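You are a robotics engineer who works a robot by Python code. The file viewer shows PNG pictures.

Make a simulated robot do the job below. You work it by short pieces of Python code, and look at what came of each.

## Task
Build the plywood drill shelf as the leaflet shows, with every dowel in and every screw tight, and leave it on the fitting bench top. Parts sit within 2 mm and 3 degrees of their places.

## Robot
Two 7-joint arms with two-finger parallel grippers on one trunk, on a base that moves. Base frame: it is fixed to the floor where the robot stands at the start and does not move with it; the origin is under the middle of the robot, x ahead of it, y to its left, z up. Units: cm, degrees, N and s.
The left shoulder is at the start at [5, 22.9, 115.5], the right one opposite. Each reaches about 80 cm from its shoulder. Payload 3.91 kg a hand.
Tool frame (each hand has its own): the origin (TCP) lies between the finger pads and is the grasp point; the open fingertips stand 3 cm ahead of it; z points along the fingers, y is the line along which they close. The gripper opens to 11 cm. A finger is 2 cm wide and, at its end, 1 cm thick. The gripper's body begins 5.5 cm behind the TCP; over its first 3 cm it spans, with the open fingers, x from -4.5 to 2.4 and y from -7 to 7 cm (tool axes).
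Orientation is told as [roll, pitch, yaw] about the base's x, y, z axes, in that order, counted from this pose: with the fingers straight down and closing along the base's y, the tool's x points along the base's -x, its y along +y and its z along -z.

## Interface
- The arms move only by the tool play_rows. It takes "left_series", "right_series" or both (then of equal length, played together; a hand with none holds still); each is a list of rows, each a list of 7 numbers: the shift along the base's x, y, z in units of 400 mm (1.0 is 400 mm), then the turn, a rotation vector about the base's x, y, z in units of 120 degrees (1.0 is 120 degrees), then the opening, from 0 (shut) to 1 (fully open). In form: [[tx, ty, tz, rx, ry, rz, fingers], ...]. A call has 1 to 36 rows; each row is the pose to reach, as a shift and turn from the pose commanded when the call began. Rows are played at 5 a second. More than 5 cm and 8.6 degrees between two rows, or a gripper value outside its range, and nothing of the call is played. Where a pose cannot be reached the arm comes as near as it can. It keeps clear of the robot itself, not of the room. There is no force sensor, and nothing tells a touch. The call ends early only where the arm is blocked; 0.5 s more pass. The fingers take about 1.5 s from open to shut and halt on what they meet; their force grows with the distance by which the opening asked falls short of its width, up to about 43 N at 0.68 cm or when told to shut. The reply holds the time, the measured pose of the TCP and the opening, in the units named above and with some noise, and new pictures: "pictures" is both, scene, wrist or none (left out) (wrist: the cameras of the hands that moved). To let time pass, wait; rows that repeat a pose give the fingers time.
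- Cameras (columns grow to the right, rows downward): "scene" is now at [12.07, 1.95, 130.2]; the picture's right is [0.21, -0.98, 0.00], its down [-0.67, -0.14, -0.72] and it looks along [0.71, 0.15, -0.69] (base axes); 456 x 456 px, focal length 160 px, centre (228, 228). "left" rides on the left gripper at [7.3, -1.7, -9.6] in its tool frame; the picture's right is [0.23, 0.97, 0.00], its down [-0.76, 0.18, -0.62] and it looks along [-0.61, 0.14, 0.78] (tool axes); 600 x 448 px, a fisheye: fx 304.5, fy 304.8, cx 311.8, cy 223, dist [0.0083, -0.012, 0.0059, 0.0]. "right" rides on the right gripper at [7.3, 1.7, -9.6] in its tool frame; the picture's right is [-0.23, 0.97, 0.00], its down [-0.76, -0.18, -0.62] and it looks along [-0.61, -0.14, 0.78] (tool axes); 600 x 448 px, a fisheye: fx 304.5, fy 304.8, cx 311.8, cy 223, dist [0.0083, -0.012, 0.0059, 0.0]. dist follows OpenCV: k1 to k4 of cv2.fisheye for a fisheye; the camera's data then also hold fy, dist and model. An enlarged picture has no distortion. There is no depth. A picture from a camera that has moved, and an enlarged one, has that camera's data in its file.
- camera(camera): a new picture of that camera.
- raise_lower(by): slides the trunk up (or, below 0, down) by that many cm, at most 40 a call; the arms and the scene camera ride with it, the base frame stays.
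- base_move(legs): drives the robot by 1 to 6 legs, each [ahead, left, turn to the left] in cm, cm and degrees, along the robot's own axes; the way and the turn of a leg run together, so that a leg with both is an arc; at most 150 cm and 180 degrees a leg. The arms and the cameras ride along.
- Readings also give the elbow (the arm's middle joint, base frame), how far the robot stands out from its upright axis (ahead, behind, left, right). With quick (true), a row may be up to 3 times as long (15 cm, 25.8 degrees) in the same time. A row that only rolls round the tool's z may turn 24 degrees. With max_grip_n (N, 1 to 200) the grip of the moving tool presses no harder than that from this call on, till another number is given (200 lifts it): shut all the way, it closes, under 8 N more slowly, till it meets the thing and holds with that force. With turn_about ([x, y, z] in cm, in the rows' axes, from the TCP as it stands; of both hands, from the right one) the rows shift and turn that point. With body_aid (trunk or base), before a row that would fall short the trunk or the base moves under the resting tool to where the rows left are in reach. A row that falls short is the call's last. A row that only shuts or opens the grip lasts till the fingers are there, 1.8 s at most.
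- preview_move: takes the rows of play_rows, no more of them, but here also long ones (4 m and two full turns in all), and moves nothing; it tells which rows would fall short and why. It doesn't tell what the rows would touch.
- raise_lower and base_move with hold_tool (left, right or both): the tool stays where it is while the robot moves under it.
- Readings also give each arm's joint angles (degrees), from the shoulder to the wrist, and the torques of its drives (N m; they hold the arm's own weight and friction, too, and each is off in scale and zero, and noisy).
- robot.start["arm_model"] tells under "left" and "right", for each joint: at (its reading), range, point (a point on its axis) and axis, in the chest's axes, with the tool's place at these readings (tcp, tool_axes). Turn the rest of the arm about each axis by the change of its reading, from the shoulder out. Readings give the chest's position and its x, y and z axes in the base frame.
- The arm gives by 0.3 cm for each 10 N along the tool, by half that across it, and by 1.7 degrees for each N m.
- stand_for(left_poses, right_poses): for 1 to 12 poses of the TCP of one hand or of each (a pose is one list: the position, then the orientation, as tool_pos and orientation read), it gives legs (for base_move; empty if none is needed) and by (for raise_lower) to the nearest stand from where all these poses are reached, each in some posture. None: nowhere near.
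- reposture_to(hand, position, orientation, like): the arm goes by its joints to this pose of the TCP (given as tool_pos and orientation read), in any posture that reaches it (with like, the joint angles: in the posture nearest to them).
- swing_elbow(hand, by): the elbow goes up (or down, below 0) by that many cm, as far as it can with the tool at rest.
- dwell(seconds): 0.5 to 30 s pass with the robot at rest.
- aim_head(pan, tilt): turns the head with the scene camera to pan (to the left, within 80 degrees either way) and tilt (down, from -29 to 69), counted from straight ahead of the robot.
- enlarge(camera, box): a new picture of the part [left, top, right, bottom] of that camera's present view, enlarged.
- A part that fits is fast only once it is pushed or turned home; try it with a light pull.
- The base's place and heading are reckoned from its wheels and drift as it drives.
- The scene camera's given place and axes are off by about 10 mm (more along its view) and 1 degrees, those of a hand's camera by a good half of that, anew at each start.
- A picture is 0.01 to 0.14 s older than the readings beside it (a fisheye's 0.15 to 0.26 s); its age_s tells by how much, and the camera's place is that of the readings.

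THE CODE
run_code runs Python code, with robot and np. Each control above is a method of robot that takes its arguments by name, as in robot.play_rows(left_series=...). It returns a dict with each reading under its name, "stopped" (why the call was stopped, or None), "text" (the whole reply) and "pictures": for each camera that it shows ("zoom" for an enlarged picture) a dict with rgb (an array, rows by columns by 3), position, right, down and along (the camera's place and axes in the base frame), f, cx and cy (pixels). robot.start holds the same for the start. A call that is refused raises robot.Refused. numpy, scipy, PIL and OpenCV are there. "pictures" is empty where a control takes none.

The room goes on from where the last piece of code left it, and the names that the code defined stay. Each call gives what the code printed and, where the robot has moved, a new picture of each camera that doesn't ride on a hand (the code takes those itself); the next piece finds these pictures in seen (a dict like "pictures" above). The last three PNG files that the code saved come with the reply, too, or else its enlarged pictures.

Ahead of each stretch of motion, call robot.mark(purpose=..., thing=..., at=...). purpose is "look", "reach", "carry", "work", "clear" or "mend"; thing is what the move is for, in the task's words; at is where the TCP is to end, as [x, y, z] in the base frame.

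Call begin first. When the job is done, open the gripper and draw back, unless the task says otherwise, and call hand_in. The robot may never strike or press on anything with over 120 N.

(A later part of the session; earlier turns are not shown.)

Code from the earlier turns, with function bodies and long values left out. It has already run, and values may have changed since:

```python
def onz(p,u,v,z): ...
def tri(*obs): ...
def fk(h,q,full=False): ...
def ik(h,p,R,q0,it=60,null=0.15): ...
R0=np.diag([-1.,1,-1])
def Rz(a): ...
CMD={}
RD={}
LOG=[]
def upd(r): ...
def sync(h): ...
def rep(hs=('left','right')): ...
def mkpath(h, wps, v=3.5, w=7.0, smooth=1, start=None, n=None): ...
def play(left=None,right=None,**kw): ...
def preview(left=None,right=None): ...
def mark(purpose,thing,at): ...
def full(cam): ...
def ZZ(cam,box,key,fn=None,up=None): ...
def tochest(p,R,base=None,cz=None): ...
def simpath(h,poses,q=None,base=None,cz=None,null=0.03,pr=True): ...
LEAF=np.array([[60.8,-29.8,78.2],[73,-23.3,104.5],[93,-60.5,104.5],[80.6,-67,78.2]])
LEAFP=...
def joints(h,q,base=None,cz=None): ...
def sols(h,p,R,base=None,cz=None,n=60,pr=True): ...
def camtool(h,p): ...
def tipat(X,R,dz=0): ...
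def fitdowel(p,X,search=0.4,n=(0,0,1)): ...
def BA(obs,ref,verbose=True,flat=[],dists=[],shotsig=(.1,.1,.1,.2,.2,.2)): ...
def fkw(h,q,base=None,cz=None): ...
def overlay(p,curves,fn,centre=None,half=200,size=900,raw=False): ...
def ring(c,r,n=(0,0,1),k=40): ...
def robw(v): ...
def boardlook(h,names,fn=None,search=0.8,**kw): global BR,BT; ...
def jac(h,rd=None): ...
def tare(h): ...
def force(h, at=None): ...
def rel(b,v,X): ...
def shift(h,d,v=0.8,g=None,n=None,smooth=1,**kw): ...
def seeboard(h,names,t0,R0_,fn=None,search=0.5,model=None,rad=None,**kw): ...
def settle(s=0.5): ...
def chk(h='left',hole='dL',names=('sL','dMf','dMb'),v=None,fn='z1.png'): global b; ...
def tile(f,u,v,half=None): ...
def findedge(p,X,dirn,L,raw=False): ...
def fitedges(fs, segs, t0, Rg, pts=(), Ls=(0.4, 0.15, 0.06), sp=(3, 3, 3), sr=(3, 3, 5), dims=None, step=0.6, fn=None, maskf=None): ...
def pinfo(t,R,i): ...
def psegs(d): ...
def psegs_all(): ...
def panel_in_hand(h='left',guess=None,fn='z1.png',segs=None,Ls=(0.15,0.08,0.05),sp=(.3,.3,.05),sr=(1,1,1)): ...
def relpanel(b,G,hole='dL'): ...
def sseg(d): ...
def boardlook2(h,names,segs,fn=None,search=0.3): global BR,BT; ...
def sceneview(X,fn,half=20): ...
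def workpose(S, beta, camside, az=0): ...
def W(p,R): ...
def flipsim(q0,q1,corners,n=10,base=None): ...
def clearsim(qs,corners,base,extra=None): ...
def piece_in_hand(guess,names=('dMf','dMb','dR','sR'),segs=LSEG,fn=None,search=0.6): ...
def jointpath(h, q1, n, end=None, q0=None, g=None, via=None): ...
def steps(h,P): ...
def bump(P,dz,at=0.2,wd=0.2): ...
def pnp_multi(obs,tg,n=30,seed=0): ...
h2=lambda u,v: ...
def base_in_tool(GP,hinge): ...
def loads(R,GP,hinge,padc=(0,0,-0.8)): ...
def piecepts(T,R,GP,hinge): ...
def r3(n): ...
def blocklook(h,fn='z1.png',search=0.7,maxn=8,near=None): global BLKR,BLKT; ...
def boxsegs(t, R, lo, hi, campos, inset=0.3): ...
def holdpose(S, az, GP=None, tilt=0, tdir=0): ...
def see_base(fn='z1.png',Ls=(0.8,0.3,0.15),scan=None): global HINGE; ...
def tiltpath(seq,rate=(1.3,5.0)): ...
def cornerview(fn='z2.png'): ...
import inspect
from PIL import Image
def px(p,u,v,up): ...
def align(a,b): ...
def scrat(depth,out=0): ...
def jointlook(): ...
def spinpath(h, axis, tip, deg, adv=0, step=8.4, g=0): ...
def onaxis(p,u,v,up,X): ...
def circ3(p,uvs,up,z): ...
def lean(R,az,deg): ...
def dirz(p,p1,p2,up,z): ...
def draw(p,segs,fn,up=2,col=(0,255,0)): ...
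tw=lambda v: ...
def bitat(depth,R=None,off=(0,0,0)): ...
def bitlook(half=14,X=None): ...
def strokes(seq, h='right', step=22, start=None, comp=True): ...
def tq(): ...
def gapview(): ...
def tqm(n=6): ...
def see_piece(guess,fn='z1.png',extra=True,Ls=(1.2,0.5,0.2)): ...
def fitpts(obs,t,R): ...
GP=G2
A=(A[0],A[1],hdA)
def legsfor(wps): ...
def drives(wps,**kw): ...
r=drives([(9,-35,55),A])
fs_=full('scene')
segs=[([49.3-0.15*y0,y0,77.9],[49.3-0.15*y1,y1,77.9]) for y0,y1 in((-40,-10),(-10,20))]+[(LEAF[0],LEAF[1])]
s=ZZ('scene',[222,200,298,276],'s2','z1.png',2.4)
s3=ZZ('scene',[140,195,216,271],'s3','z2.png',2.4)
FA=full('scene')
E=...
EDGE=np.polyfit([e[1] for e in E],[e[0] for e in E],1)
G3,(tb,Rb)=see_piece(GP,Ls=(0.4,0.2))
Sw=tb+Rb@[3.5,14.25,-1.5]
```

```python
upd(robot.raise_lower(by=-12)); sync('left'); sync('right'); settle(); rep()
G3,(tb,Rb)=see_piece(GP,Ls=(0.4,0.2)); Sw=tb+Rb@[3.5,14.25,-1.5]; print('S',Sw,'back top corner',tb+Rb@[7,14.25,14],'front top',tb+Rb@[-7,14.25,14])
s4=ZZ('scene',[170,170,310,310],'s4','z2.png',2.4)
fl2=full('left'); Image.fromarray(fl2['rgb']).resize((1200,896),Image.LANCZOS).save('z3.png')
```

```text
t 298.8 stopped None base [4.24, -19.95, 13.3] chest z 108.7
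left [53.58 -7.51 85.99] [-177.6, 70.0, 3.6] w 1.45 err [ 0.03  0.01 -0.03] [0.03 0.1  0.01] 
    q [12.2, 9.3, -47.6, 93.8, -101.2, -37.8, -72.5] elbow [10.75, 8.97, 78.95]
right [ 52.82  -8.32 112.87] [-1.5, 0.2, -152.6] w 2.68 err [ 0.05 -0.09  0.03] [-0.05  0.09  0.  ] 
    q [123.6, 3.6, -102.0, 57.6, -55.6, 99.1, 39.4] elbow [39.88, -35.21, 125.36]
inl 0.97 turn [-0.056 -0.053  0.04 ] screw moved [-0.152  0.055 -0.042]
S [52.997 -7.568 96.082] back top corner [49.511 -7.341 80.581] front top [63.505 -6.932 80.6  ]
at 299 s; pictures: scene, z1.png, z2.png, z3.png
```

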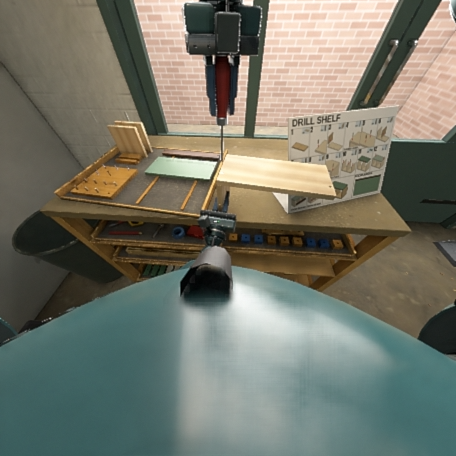

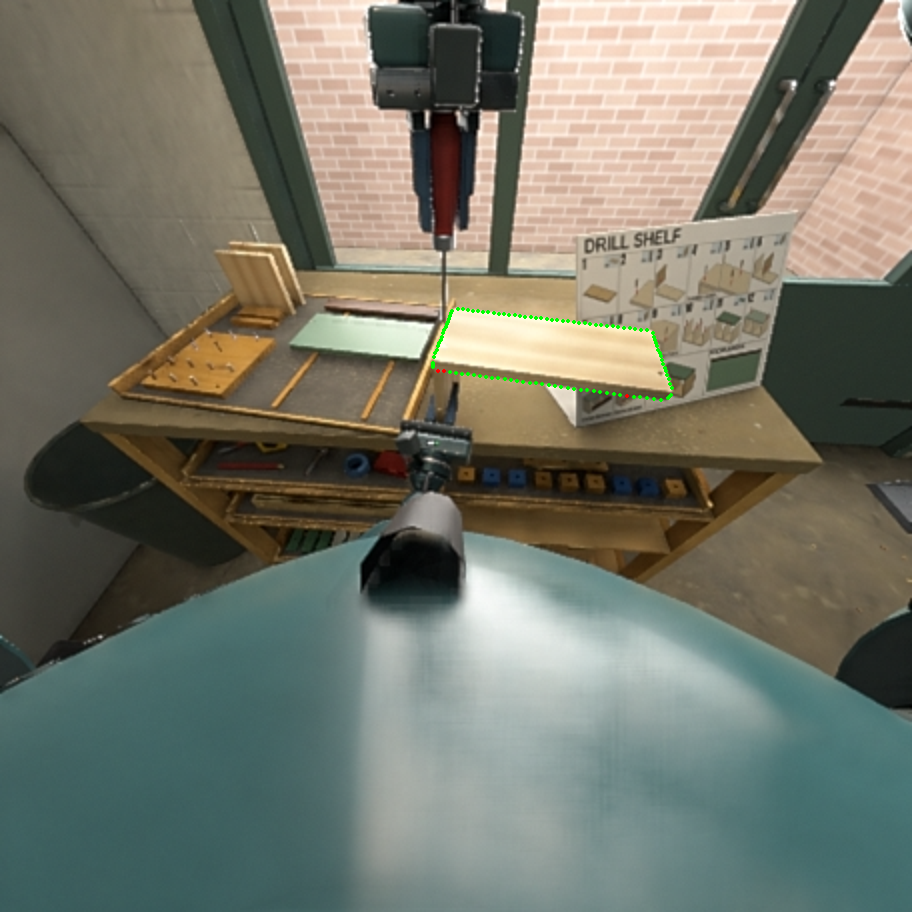

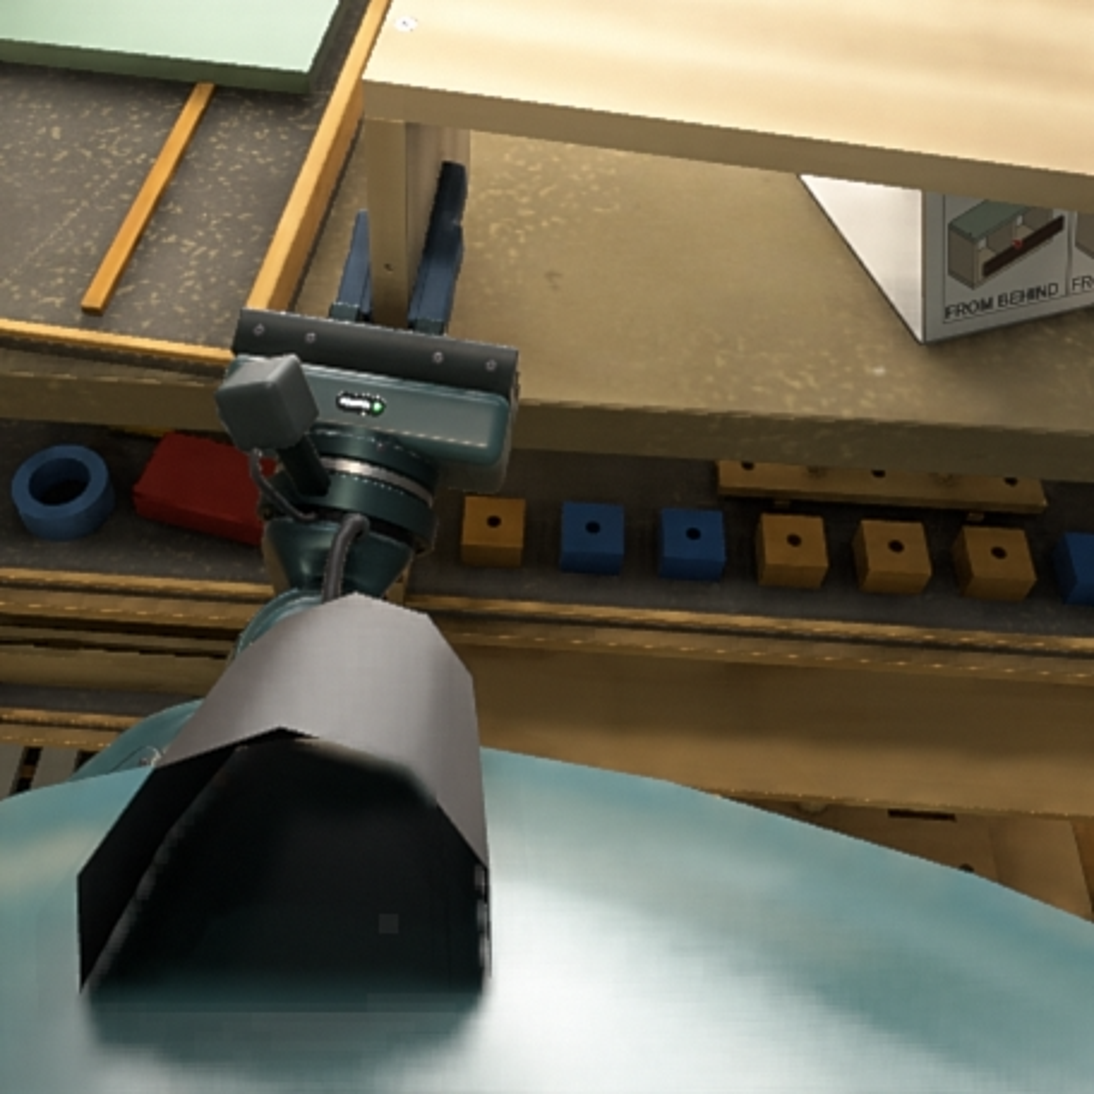

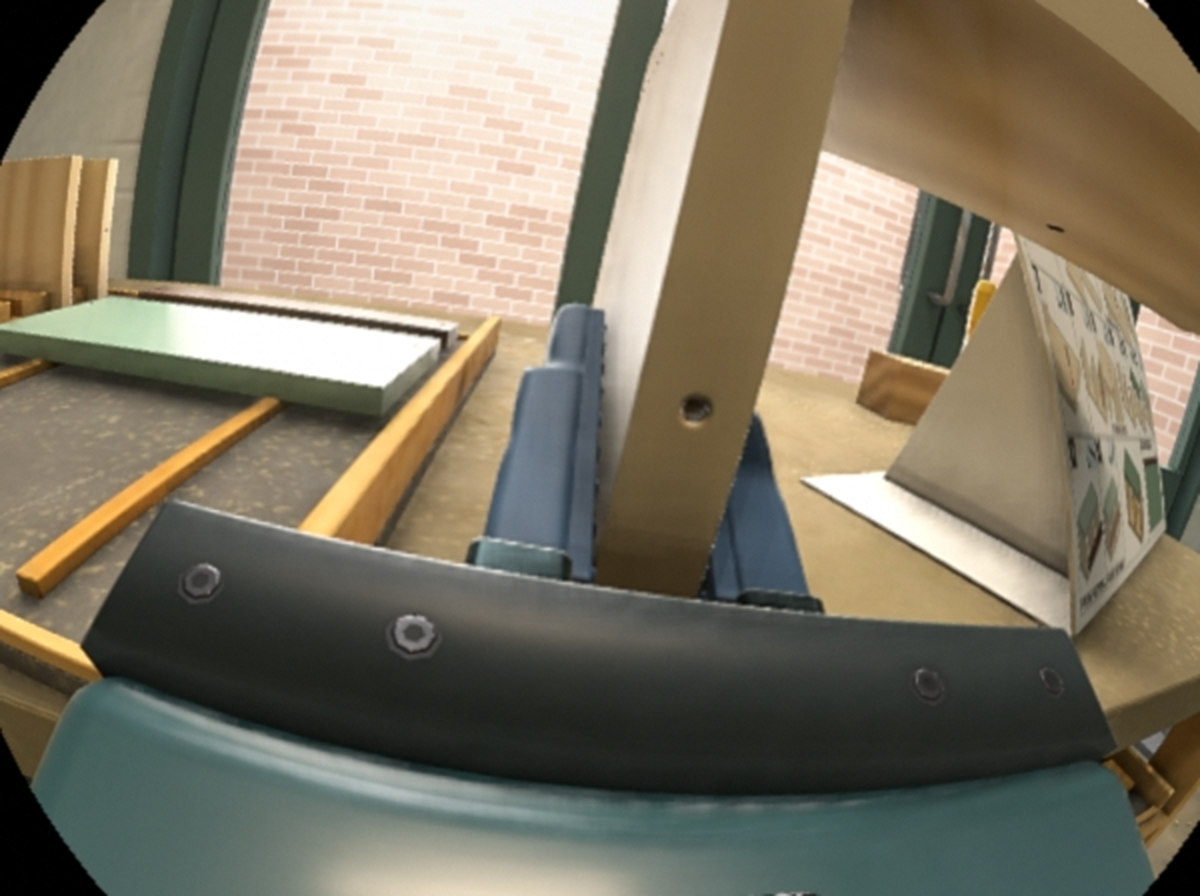

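```python
print('edge',[onz(*px(s4,u,v,2.4),77.9).round(2) for u,v in((530,399),(1090,431),(10,372))],np.polyval(EDGE,[-12,-38,10]))
print('leaf corner',tri(px(s,836,483,2.4),px(s4,925,342,2.4)),tri(px(fl2,1074,634,2),px(s4,925,342,2.4)))
print('shelf cube',tri(px(s,154,718,2.4),px(s4,494,521,2.4)))
fs_=full('scene'); print('leaf top',tri(px(FA,694,392,2.5),px(fs_,576,236,2)))
def rigid(h,piv,d,R=np.eye(3),start=None): p,Rc,g=start or CMD[h]; return (np.array(piv)+np.array(d)+R@(p-piv),R@Rc,g)
d=np.array([0.3,-1.7,0]); Ry=Rz(-4)
pl=mkpath('left',[rigid('left',Sw,d+[0,0,-1.2],Ry)+(1.0,),rigid('left',Sw,d+[0,0,-2.85],Ry)+(0.6,)])
prr=mkpath('right',[rigid('right',Sw,d+[0,0,-3.6])],n=len(pl))
tare('left'); tare('right')
play(left=pl,right=prr); settle(); rep(); print(force('left'))
G3,(tb,Rb)=see_piece(GP,Ls=(0.4,0.2)); Sw=tb+Rb@[3.5,14.25,-1.5]; print('S',Sw,'back top corner',tb+Rb@[7,14.25,14],'front top',tb+Rb@[-7,14.25,14],'V',Rb[:,2])
a=ZZ('right',[266,70,366,170],'r1','z2.png',1.5); c=sceneview(Sw+[0,0,1],'z3.png',half=14)
```

```text
edge [array([ 52.52, -12.9 ,  77.9 ]), array([ 56.04, -37.71,  77.9 ]), array([48.94, 11.1 , 77.9 ])] [52.257 56.043 49.054]
leaf corner (array([ 58.956, -30.276,  78.987]), [0.017, 0.017]) (array([ 59.578, -30.414,  78.469]), [0.052, 0.052])
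shelf cube (array([ 58.089, -10.516,  60.009]), [0.013, 0.013])
leaf top (array([ 73.35 , -23.003, 104.167]), [0.14, 0.14])
t 300.8 stopped None base [4.24, -19.95, 13.3] chest z 108.71
left [53.96 -9.2  83.46] [-177.3, 70.1, -0.3] w 1.45 err [0.11 0.06 0.29] [ 0.14  0.2  -0.18] 
    q [14.7, 10.1, -52.1, 88.1, -105.7, -39.3, -63.6] elbow [11.39, 9.61, 79.29]
right [ 53.09 -10.05 109.12] [-1.5, 0.2, -152.6] w 2.68 err [ 0.02 -0.12 -0.12] [-0.05  0.09  0.  ] 
    q [121.4, 8.7, -103.3, 66.6, -57.6, 94.2, 41.7] elbow [40.78, -37.46, 124.35]
[-0.544  0.022 -5.089]
inl 0.95 turn [ 0.074 -0.137  0.132] screw moved [-0.213  0.09  -0.027]
S [53.259 -9.263 93.428] back top corner [49.759 -8.776 77.936] front top [63.746 -9.38  77.92 ] V [-0.     0.022 -1.   ]
at 301 s; pictures: scene, z1.png, z2.png, z3.png
```

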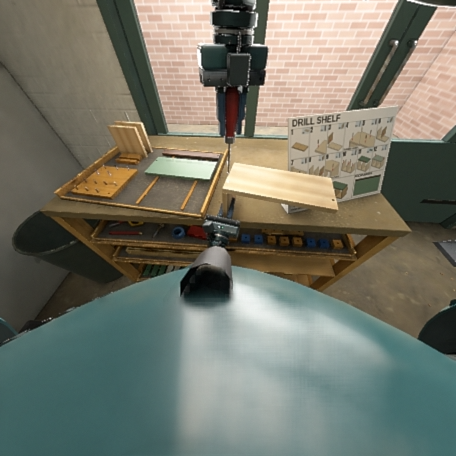

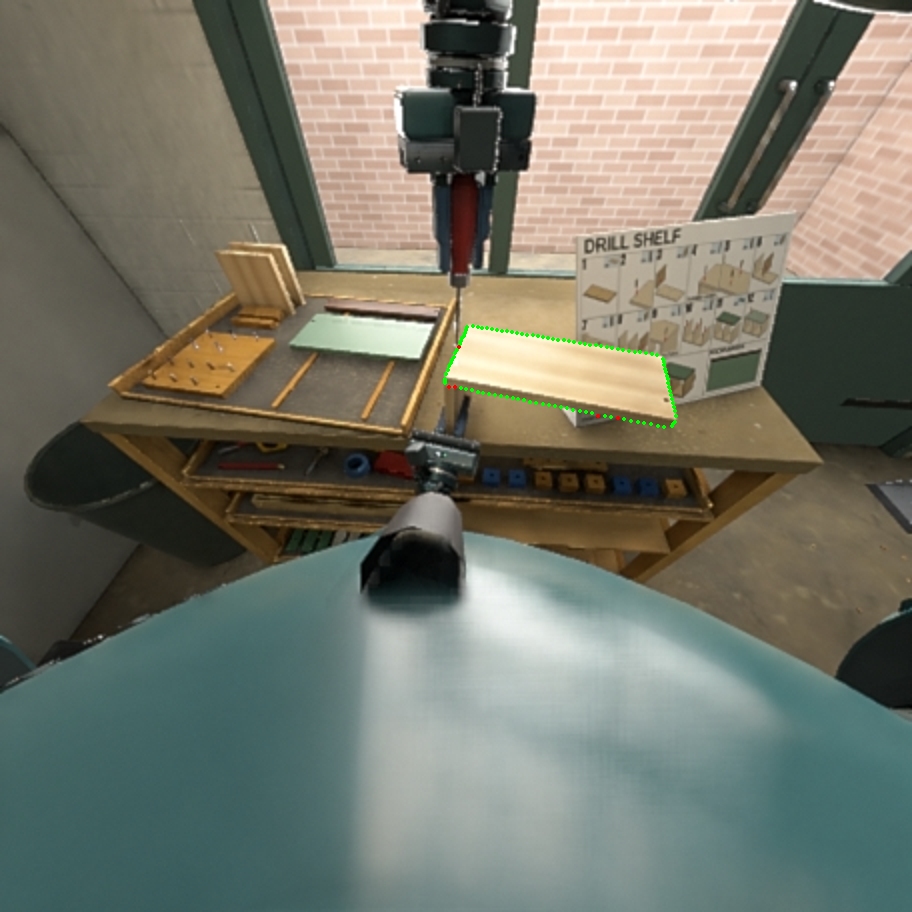

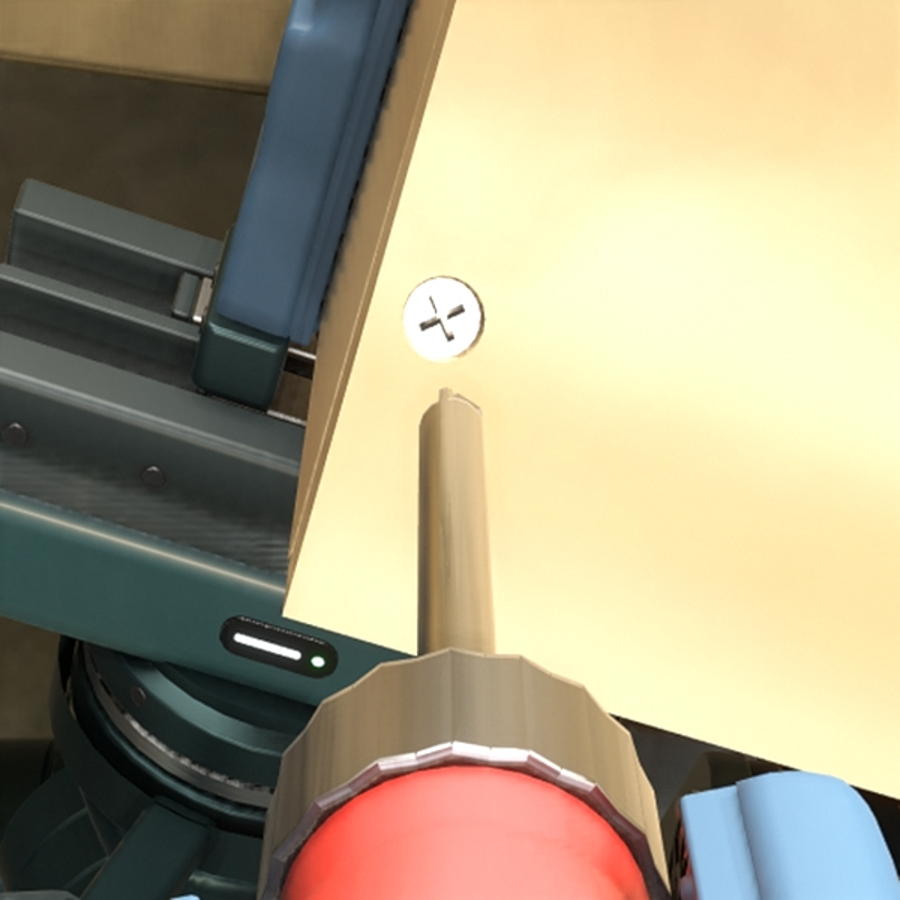

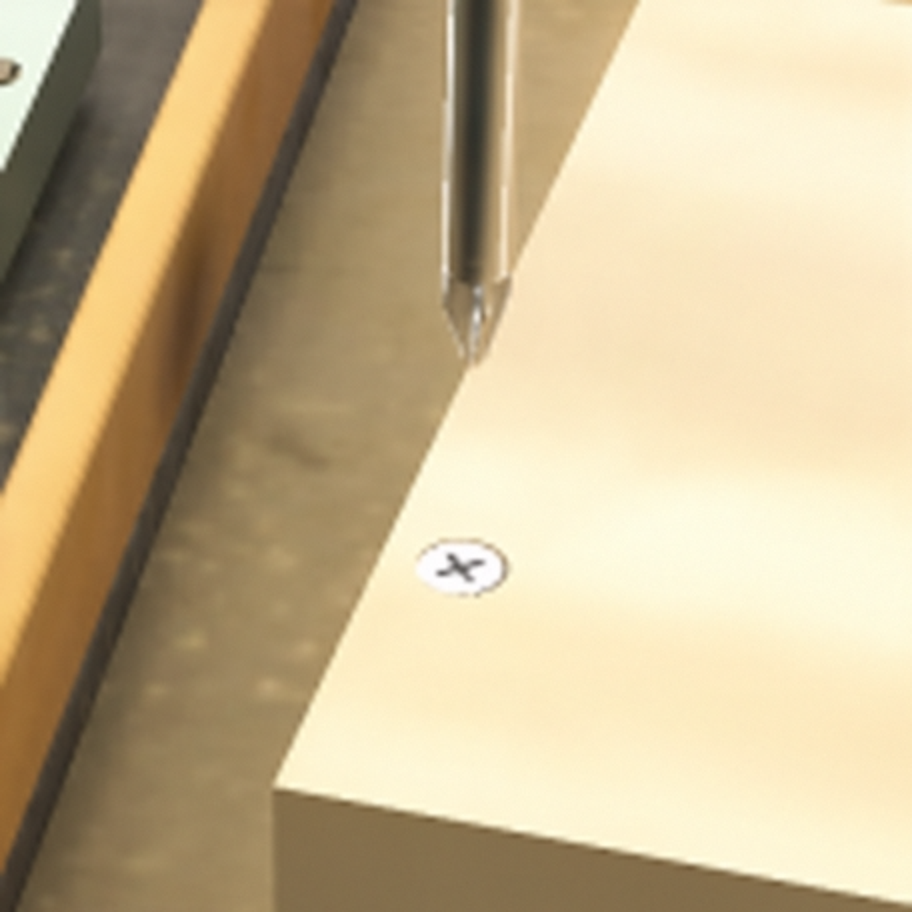

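```python
T,Rt=camtool('right',a)
E,e=tri(px(a,450,426,1.5),px(c,478,276,2)); print('shaft end',e,Rt.T@(E-T))
Hd,e=tri(px(a,443,318,1.5),px(c,461,568,2)); print('head',e,Rt.T@(Hd-T),Hd)
cr=[dirz(a,(433,297),(452,340),1.5,Hd[2]),dirz(a,(464,309),(420,327),1.5,Hd[2])]; wg=dirz(a,(445,389),(450,426),1.5,E[2]); print(cr,wg,np.degrees(np.arctan2(Rt[1,0],Rt[0,0])))
```

```text
shaft end [0.014, 0.014] [ 0.199  0.006 12.763]
head [0.006, 0.006] [ 0.326 -0.025 15.758] [53.236 -9.25  93.433]
[np.float64(39.92611488430255), np.float64(-53.41390008043059)] 23.070620776172625 27.347388276049234
at 301 s; pictures: none, as the robot has not moved
```

```python
p0,Rc,_=CMD['right']; BIT=np.array([0.18,0.0,13.65])
HEAD=p0+Rc@BIT+Rc@np.array([0.127,-0.03,2.1]); NRM=-Rb[:,2].copy()
Re=align(Rc[:,2],-NRM)@Rz(14)@Rc
tare('right'); tare('left'); mark('work','screw',bitat(2.1))
play(right=mkpath('right',[(bitat(-0.4),Re,0,0.7),(bitat(0.7),Re,0,0.35)])); settle(); tq()
a=ZZ('right',[301,99,331,129],'r1','z1.png',1.5); c=sceneview(Sw+[0,0,1],'z2.png',half=14)
```

```text
J7 29 tq7 0.01 z 106.61 Fr [ 0.4  0.3 -6. ] Fl [ 0.6 -1.  -1.8] yaw err -0.3
at 303 s; pictures: scene, z1.png, z2.png
```

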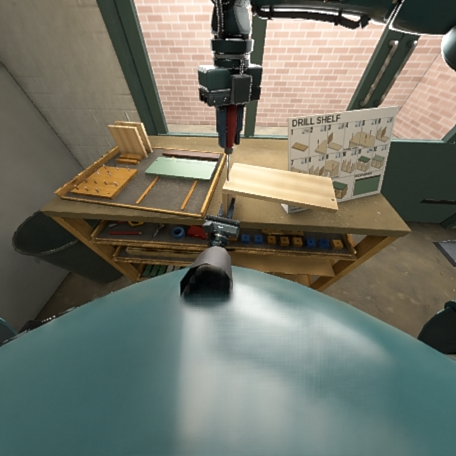

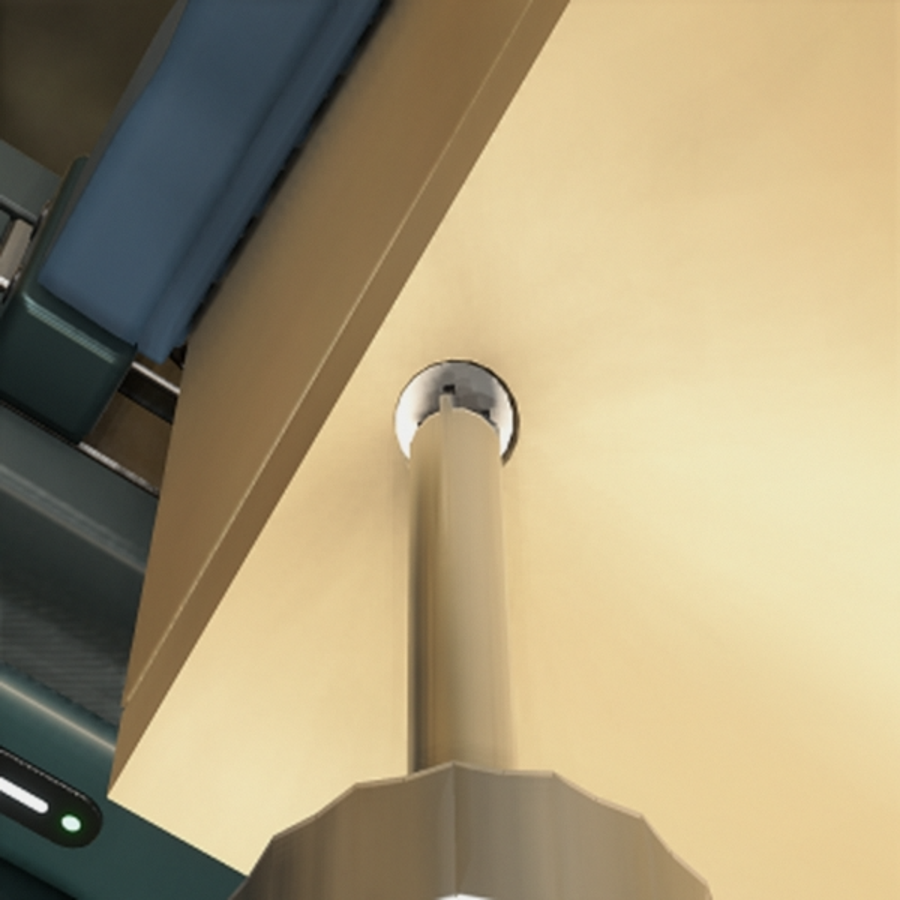

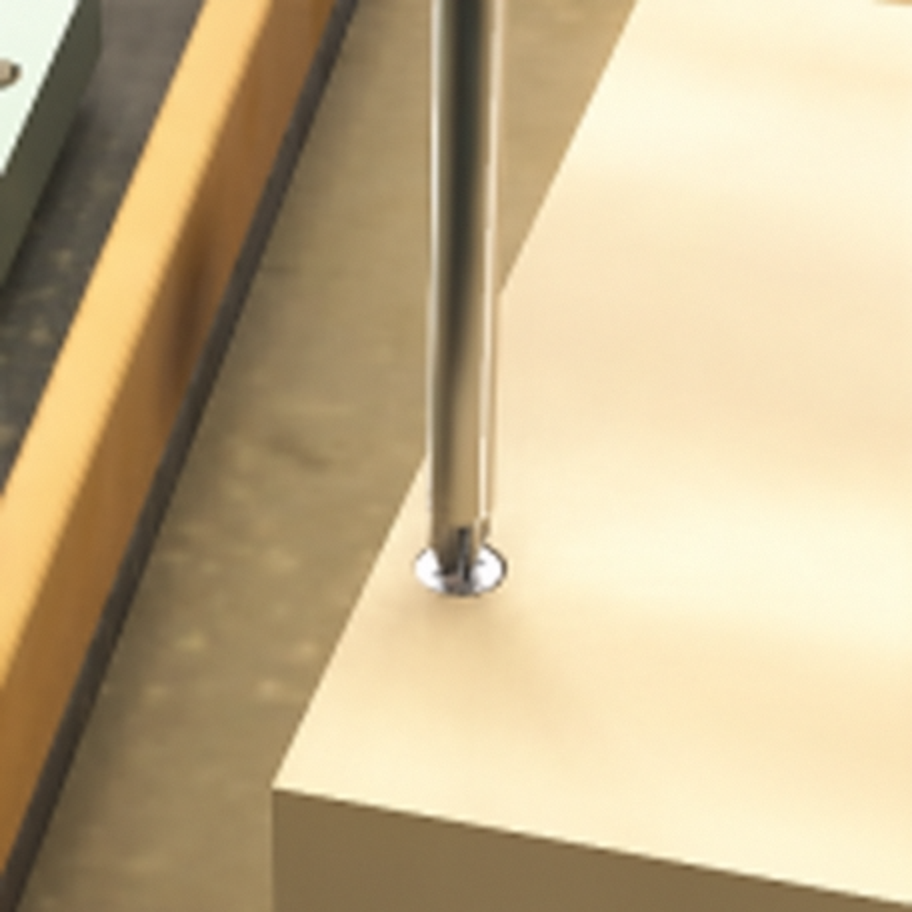

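```python
play(right=strokes([(0,1.5)])); settle(); tq()
def headpic(): 
    p=ZZ('right',[266,70,366,170],'r1'); return p['rgb'][220:330,245:355]
ims=[headpic()]
for k in range(4):
    play(right=strokes([(8,0.0)],step=4.1)); tq(); settle(); tq(); print(RD['left_width'],RD['right_width']); ims.append(headpic())
    if max(LOG[-1]['right_joint torques'][6],LOG[-2]['right_joint torques'][6])>1.05: break
Image.fromarray(np.hstack(ims)).resize((275*len(ims),275),Image.BICUBIC).save('z1.png'); rep()
```

```text
J7 30 tq7 0.01 z 106.75 Fr [  2.2   0.4 -32.3] Fl [-4.9 -1.5  1.3] yaw err -0.1
J7 37 tq7 0.18 z 106.75 Fr [  1.4   0.9 -29.9] Fl [-2.2 -2.2  0.5] yaw err -0.2
J7 37 tq7 0.18 z 106.75 Fr [  1.4   1.1 -30.3] Fl [-2.6 -2.4  0.9] yaw err -0.2
1.49 2.68
J7 43 tq7 1.38 z 106.74 Fr [  0.8   0.7 -31.6] Fl [-6.2  1.3  1.2] yaw err -2.2
J7 44 tq7 1.24 z 106.71 Fr [  1.   -0.4 -29.4] Fl [-4.9  1.5  0.8] yaw err -1.8
1.49 2.72
t 307.1 stopped None base [4.24, -19.95, 13.3] chest z 108.61
left [53.69 -9.24 83.31] [-178.7, 70.2, -3.2] w 1.49 err [-0.16  0.02  0.14] [-0.33  0.31 -1.76] 
    q [15.4, 11.1, -52.8, 88.1, -105.8, -38.4, -61.3] elbow [11.92, 10.26, 79.44]
right [ 52.92  -9.55 106.71] [-1.0, 1.3, -152.8] w 2.72 err [-0.21  0.1   1.76] [ 0.38 -1.1   1.8 ] 
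    q [119.3, 9.4, -103.7, 70.1, -60.2, 90.8, 43.8] elbow [41.64, -37.87, 123.12]
at 307 s; pictures: scene, z1.png
```

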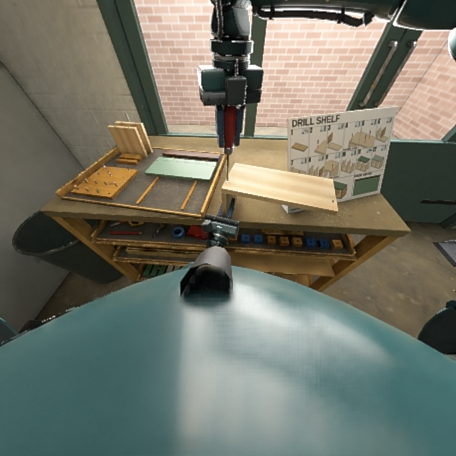

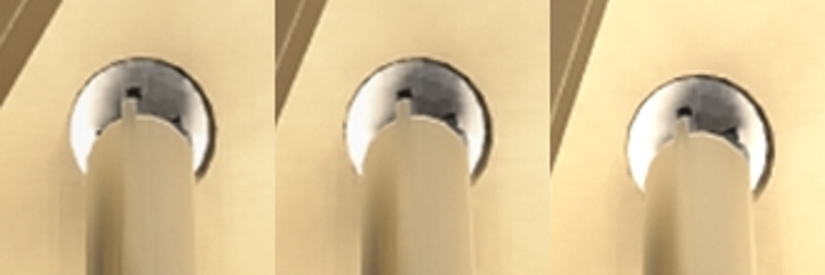

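```python
mark('clear','screwdriver',CMD['right'][0]+[0,0,6])
play(right=strokes([(-9,0.0),(-3,-1.6)],step=4.6)+mkpath('right',[(CMD['right'][0]+NRM*6,None,0)],v=1.5,start=strokes([(-12,-1.6)])[-1])); settle(); rep()
G3,(tb,Rb)=see_piece(GP,Ls=(0.4,0.2)); print('TCP in board',-G3[1].T@G3[0])
a=ZZ('right',[266,50,366,150],'r1','z2.png',1.5)
def leftfor(t,R,G=None): G=G or GP; Rt=R@G[1].T; return t-Rt@G[0],Rt
WS=(18.1,4.5,-20)
pf,Rf=leftfor(np.array([68.5,-10.4,79.4]),Rz(91.6)); print(pf,Rf[:,2],Rf[:,0])
_=sols('left',pf,Rf,base=WS,cz=115.5,n=50)
```

```text
t 310.0 stopped None base [4.24, -19.95, 13.3] chest z 108.62
left [53.66 -9.24 83.32] [-177.6, 70.1, -0.5] w 1.49 err [-0.19  0.02  0.15] [ 0.04  0.2  -0.09] 
    q [14.6, 10.1, -52.1, 88.2, -105.6, -39.2, -63.6] elbow [11.64, 9.27, 79.26]
right [ 52.98  -9.72 110.96] [-1.0, 0.6, -142.7] w 2.71 err [-0.15  0.06  0.02] [ 0.06 -0.23 -0.1 ] 
    q [121.3, 7.8, -100.3, 63.9, -59.2, 97.9, 31.5] elbow [40.67, -36.96, 124.59]
inl 0.95 turn [ 0.131 -0.216  0.141] screw moved [-0.188  0.099 -0.032]
TCP in board [ 2.951 14.18   8.664]
[54.175 -8.075 88.03 ] [ 0.029 -0.939 -0.343] [-0.017  0.343 -0.939]
[ -8. -23.   3. 119.  45. -89. -70.] margin 0 elbow [25. 14. 87.] leaf 30
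[ -1.  15. -22. 119.  60. -57. -45.] margin 25 elbow [34. 31. 85.] leaf 30
[ 29.  45. -63. 119.  56. -21. -12.] margin 25 elbow [49. 39. 96.] leaf 30
[  69.   46. -110.  119.  -37.  -13.  100.] margin 25 elbow [ 58.  37. 107.] leaf 30
[  88.   37. -134.  119.  -60.  -27.  135.] margin 13 elbow [ 61.  32. 113.] leaf 30
[  -8.  -23.    3.  119. -135.   89.  110.] margin 0 elbow [25. 14. 87.] leaf 30
[  41.   48.  -78.  119. -137.   14. -172.] margin 0 elbow [52. 39. 99.] leaf 30
[  52.   48.  -90.  119. -164.   10. -140.] margin 0 elbow [ 54.  39. 102.] leaf 30
[  61.   48. -101.  119.  164.   10. -104.] margin 0 elbow [ 56.  38. 104.] leaf 30
[  67.   47. -108.  119.  146.   12.  -84.] margin 18 elbow [ 57.  37. 106.] leaf 30
[  89.   37. -135.  119.  119.   27.  -44.] margin 12 elbow [ 61.  32. 114.] leaf 30
at 310 s; pictures: scene, z1.png, z2.png
```

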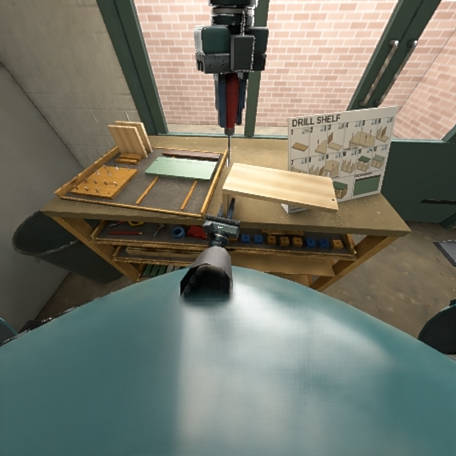

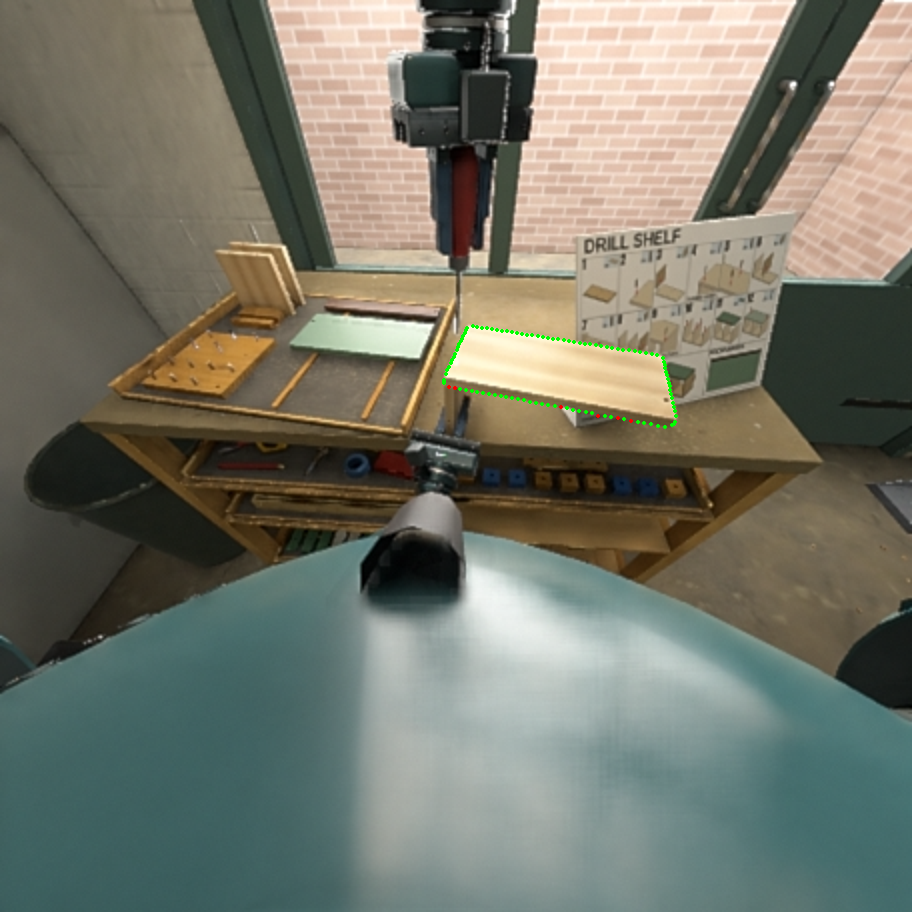

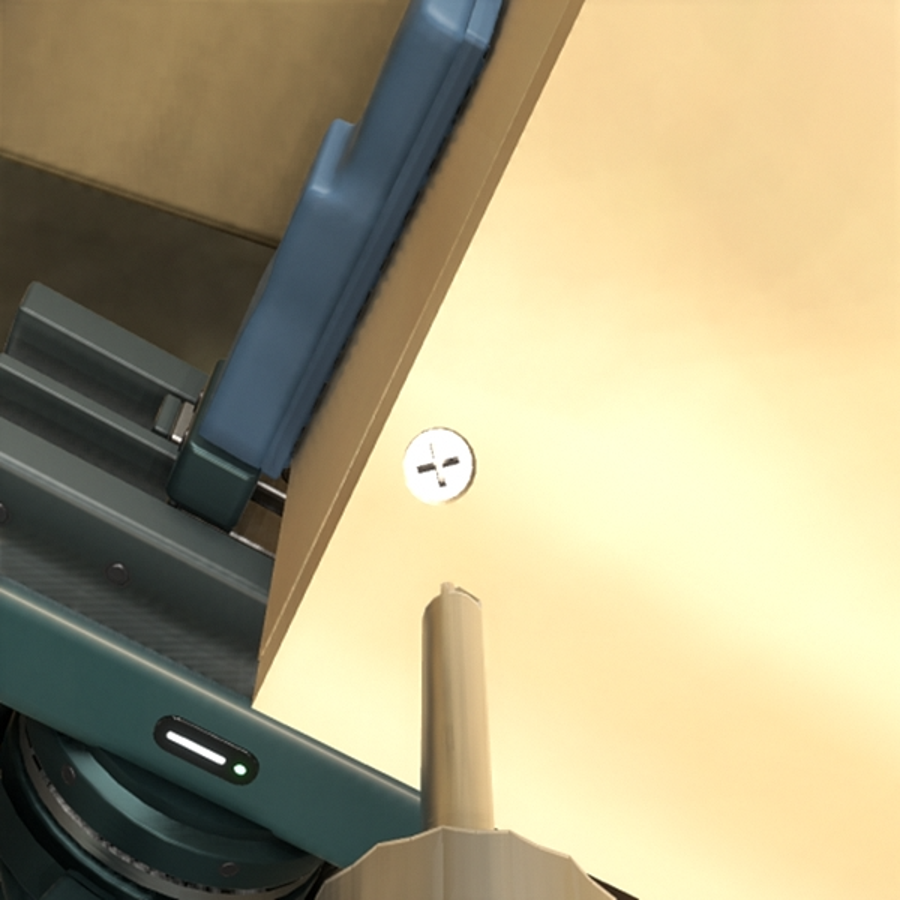

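```python
GP=G3
LPTS=np.array([(x,y,z) for x in np.linspace(-7,7,5) for y in np.linspace(-15,15,11) for z in(0,-1.5)]+[(x,y,z) for x in(-7,0,7) for y in(13.5,15) for z in(3.5,7,10.5,14)])
def flipreport(qs,base,cz,G=None,pts=LPTS):
    G=G or GP; x,y,hd=base; prev=None
    for q in qs:
        T,R=fk('left',q); Pc=(pts@G[1].T+G[0])@R.T+T; P=Pc@Rz(hd).T+[x,y,cz]; ob=P[:,0]>50.5-0.146*P[:,1]-2
        s,e,w,t=joints('left',q,base,cz); arm=np.vstack([np.linspace(s,e,8),np.linspace(e,w,8)])
        print(np.round(q),'tcp',t.round(0),'minz',P[ob,2].min().round(1) if ob.any() else '-','leaf %.0f'%np.linalg.norm(P[:,None]-LEAFP[None],axis=2).min(),'body %.0f'%np.hypot(Pc[:,0],Pc[:,1]).min(),'arm %.0f'%np.linalg.norm(P[:,None]-arm[None],axis=2).min(),'M',loads(Rz(hd)@R,G,0)[0].round(2),'far',(Rz(hd)@(R@(G[0]+G[1]@[0,-15,0])+T)+[x,y,cz]).round(0))
pf,Rf=leftfor(np.array([69.3,-10.4,79.4]),Rz(91.6))
q1,e,_=ik('left',*tochest(pf+[-1,2,12],Rf,WS,115.6),np.array([5,20,-30,119,60,-50,-40.]),null=0); print(q1.round(0),e)
q0=np.array(RD['left_joint angles']); B0=tuple(RD['robot x, y, heading'])
flipreport([q0+(q1-q0)*s for s in np.linspace(0,1,11)],B0,115.6)
```

```text
[ 12.  24. -22. 134.  61. -65. -20.] 2.8268641583721086e-14
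[  15.   10.  -52.   88. -106.  -39.  -64.] tcp [54. -9. 90.] minz 85.1 leaf 7 body 45 arm 14 M [-0.18 -0.2   0.5 ] far [ 55. -39.  99.]
[ 14.  11. -49.  93. -89. -42. -59.] tcp [55. -5. 91.] minz 84.8 leaf 7 body 47 arm 14 M [-0.02 -0.22  0.38] far [ 59. -30. 108.]
[ 14.  13. -46.  97. -72. -44. -55.] tcp [55. -2. 91.] minz 84.6 leaf 11 body 48 arm 14 M [ 0.15 -0.21  0.21] far [ 61. -19. 115.]
[ 14.  14. -43. 102. -55. -47. -50.] tcp [55.  1. 90.] minz 84.8 leaf 20 body 49 arm 14 M [ 0.29 -0.18  0.02] far [ 64.  -7. 118.]
[ 14.  16. -40. 107. -39. -50. -46.] tcp [54.  2. 90.] minz 85.6 leaf 22 body 48 arm 14 M [ 0.4  -0.13 -0.16] far [ 65.   4. 118.]
[ 13.  17. -37. 111. -22. -52. -42.] tcp [54.  1. 90.] minz 84.5 leaf 21 body 47 arm 14 M [ 0.47 -0.07 -0.32] far [ 67.  12. 115.]
[ 13.  18. -34. 116.  -5. -55. -37.] tcp [52.  0. 90.] minz 82.2 leaf 20 body 46 arm 14 M [ 0.48 -0.   -0.44] far [ 68.  17. 110.]
[ 13.  20. -31. 120.  11. -57. -33.] tcp [50. -2. 92.] minz 81.6 leaf 19 body 44 arm 14 M [ 0.45  0.06 -0.51] far [ 69.  19. 104.]
[ 13.  21. -28. 125.  28. -60. -29.] tcp [48. -4. 94.] minz 82.9 leaf 19 body 42 arm 14 M [ 0.38  0.12 -0.54] far [69. 17. 99.]
[ 12.  22. -25. 129.  45. -63. -24.] tcp [44. -7. 97.] minz 85.8 leaf 20 body 39 arm 14 M [ 0.28  0.16 -0.53] far [68. 12. 94.]
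[ 12.  24. -22. 134.  61. -65. -20.] tcp [ 40.  -9. 100.] minz 89.9 leaf 20 body 36 arm 14 M [ 0.18  0.2  -0.49] far [66.  5. 91.]
at 310 s; pictures: none, as the robot has not moved
```

```python
mark('carry','base and side panel',pf)
upd(robot.raise_lower(by=7)); sync('left'); sync('right'); rep()
q0=np.array(RD['left_joint angles']); cz=RD['chest position'][2]
VIA=np.array([12,3,0,-4,0,0,0.])
flipreport([q0+(q1-q0)*s+VIA*np.sin(np.pi*s) for s in np.linspace(0,1,11)],B0,cz)
pe,Re_=W(*tochest(pf+[-1,2,12],Rf,WS,115.6))
pl=jointpath('left',q1,36,end=(pe,Re_),via=VIA); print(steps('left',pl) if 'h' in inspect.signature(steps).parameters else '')
PARK=(np.array([30,-44,-6.]),lean(Rz(-165)@R0,-45,15))
pr=mkpath('right',[(CMD['right'][0]+[-6,-10,1.5],None,0),W(*PARK)+(0,)],v=4,smooth=2); print(len(pr)); _=simpath('right',pr[::3])
pl2=[list(CMD['left'])]*6+pl
print(preview(left=pl2,right=pr))
```

```text
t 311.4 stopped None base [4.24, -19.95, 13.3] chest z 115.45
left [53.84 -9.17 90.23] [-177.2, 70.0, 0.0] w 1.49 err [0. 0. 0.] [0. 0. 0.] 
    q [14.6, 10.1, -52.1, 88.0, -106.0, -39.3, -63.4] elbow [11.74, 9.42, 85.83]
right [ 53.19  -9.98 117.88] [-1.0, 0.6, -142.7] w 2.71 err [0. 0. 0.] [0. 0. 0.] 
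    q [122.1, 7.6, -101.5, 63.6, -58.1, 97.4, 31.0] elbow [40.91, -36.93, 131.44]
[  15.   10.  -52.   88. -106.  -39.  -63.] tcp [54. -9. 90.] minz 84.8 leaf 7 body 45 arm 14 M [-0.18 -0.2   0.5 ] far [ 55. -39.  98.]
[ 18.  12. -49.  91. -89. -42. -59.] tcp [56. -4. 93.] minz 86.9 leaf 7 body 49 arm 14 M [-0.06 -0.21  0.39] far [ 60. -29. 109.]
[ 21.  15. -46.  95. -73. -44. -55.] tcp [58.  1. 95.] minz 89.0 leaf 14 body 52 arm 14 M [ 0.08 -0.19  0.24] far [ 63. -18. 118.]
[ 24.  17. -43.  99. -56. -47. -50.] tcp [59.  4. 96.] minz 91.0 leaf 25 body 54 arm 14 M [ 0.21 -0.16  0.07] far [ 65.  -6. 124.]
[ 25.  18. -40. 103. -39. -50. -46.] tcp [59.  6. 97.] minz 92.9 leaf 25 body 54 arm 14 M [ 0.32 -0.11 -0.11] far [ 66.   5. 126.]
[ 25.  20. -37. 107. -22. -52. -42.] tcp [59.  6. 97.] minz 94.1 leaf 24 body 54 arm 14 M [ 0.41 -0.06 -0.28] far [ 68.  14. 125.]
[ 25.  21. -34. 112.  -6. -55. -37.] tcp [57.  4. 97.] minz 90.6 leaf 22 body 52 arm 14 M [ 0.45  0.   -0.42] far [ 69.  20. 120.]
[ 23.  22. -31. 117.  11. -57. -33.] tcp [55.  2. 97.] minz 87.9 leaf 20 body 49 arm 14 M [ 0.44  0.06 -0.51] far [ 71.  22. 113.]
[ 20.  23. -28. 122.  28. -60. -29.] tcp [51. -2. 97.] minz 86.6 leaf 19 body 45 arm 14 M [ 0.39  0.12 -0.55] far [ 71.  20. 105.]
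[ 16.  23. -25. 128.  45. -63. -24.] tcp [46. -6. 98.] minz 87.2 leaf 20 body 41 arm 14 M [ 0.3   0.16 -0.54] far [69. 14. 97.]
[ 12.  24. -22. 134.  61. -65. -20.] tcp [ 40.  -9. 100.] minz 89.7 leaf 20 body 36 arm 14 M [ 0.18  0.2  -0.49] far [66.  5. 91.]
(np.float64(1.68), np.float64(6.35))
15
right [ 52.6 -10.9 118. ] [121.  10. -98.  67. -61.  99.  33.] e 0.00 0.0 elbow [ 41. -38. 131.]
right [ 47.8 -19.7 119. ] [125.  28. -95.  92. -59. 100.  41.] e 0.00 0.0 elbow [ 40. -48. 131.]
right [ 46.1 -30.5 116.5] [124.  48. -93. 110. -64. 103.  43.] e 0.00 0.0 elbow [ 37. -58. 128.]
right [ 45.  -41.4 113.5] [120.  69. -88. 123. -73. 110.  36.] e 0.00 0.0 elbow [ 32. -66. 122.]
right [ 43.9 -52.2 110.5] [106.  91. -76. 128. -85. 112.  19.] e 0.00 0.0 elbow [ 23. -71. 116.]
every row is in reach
at 311 s; pictures: scene
```

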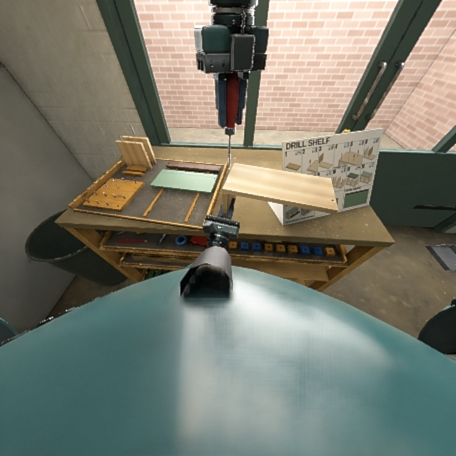

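```python
PARK=(np.array([33,-38,-4.]),lean(Rz(-165)@R0,-45,10))
pr=mkpath('right',[(CMD['right'][0]+[-7,-9,1.5],None,0),W(*PARK)+(0,)],v=4,smooth=2); so=simpath('right',pr,pr=False); print(len(pr),so[-1][0].round(0))
pl2=[list(CMD['left'])]*8+pl
dm=[]
for k,(p,R,_) in enumerate(pl2):
    P=(LPTS@GP[1].T+GP[0])@R.T+p; j=min(k,len(pr)-1); s_,e_,w_,t_=joints('right',so[j][0]); A_=np.vstack([np.linspace(e_,w_,8),np.linspace(w_,t_,6)]); B_=np.linspace(t_,t_+pr[j][1]@BIT,8)
    dm.append((round(np.linalg.norm(P[:,None]-A_[None],axis=2).min()),round(np.linalg.norm(P[:,None]-B_[None],axis=2).min())))
print(dm[::2])
if min(d[0] for d in dm)>12 and min(d[1] for d in dm)>=4:
    mark('carry','base and side panel',pe)
    play(left=pl2[:11],right=pr[:11]); play(left=pl2[11:],right=pr[11:] or None); settle(); rep()
    fl2=full('left'); Image.fromarray(fl2['rgb']).resize((1200,896),Image.LANCZOS).save('z3.png')
```

```text
13 [102.  83. -72. 124. -81. 114.  26.]
[(18, 4), (19, 5), (19, 5), (17, 4), (13, 3), (15, 14), (22, 22), (28, 28), (34, 36), (41, 44), (49, 51), (53, 52), (53, 52), (53, 52), (52, 50), (49, 48), (46, 45), (43, 42), (40, 39), (37, 36), (35, 34), (33, 33)]
at 311 s; pictures: none, as the robot has not moved
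```

```python
PARK=(np.array([34,-37,-6.]),lean(Rz(-165)@R0,-45,12))
pr=mkpath('right',[(CMD['right'][0]+[-9,-7,1.5],None,0),(np.array([42,-36,116.]),W(*PARK)[1],0),W(*PARK)+(0,)],v=4,smooth=2); so=simpath('right',pr,pr=False); print(len(pr),so[-1][0].round(0),max(s[0][5] for s in so).round(0))
dm=[]
for k,(p,R,_) in enumerate(pl2):
    P=(LPTS@GP[1].T+GP[0])@R.T+p; j=min(k,len(pr)-1); s_,e_,w_,t_=joints('right',so[j][0]); A_=np.vstack([np.linspace(e_,w_,8),np.linspace(w_,t_,6)]); B_=np.linspace(t_,t_+pr[j][1]@BIT,8)
    dm.append((round(np.linalg.norm(P[:,None]-A_[None],axis=2).min()),round(np.linalg.norm(P[:,None]-B_[None],axis=2).min())))
print(dm[:14]); tx=preview(left=pl2,right=pr); print(tx)
if min(d[0] for d in dm)>12 and min(d[1] for d in dm)>=4 and 'every row' in tx:
    mark('carry','base and side panel',pe)
    play(left=pl2[:8],right=pr[:8]); play(left=pl2[8:],right=pr[8:]); settle(); rep()
    fl2=full('left'); Image.fromarray(fl2['rgb']).resize((1200,896),Image.LANCZOS).save('z3.png')
```

```text
14 [100.  82. -74. 126. -85. 110.  28.] 111.0
[(18, 4), (18, 4), (19, 5), (19, 7), (19, 7), (19, 7), (19, 6), (18, 5), (16, 5), (13, 7), (13, 11), (16, 16), (20, 20), (23, 24)]
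every row is in reach
t 321.6 stopped None base [4.24, -19.95, 13.3] chest z 115.56
left [ 39.91  -8.72 100.04] [-0.6, -70.0, -54.2] w 1.49 err [-0.05  0.14  0.13] [0.1  0.08 0.17] 
    q [5.2, -1.8, -7.8, 134.2, 54.0, -88.2, -34.5] elbow [8.8, 3.47, 84.92]
right [ 45.78 -47.93 109.45] [10.5, 5.6, -151.0] w 2.67 err [-0.06  0.21  0.  ] [-0.24  0.29  0.15] 
    q [134.7, 82.2, -110.6, 126.2, -83.1, 105.6, 27.0] elbow [25.88, -69.42, 119.35]
at 322 s; pictures: scene, z3.png
```

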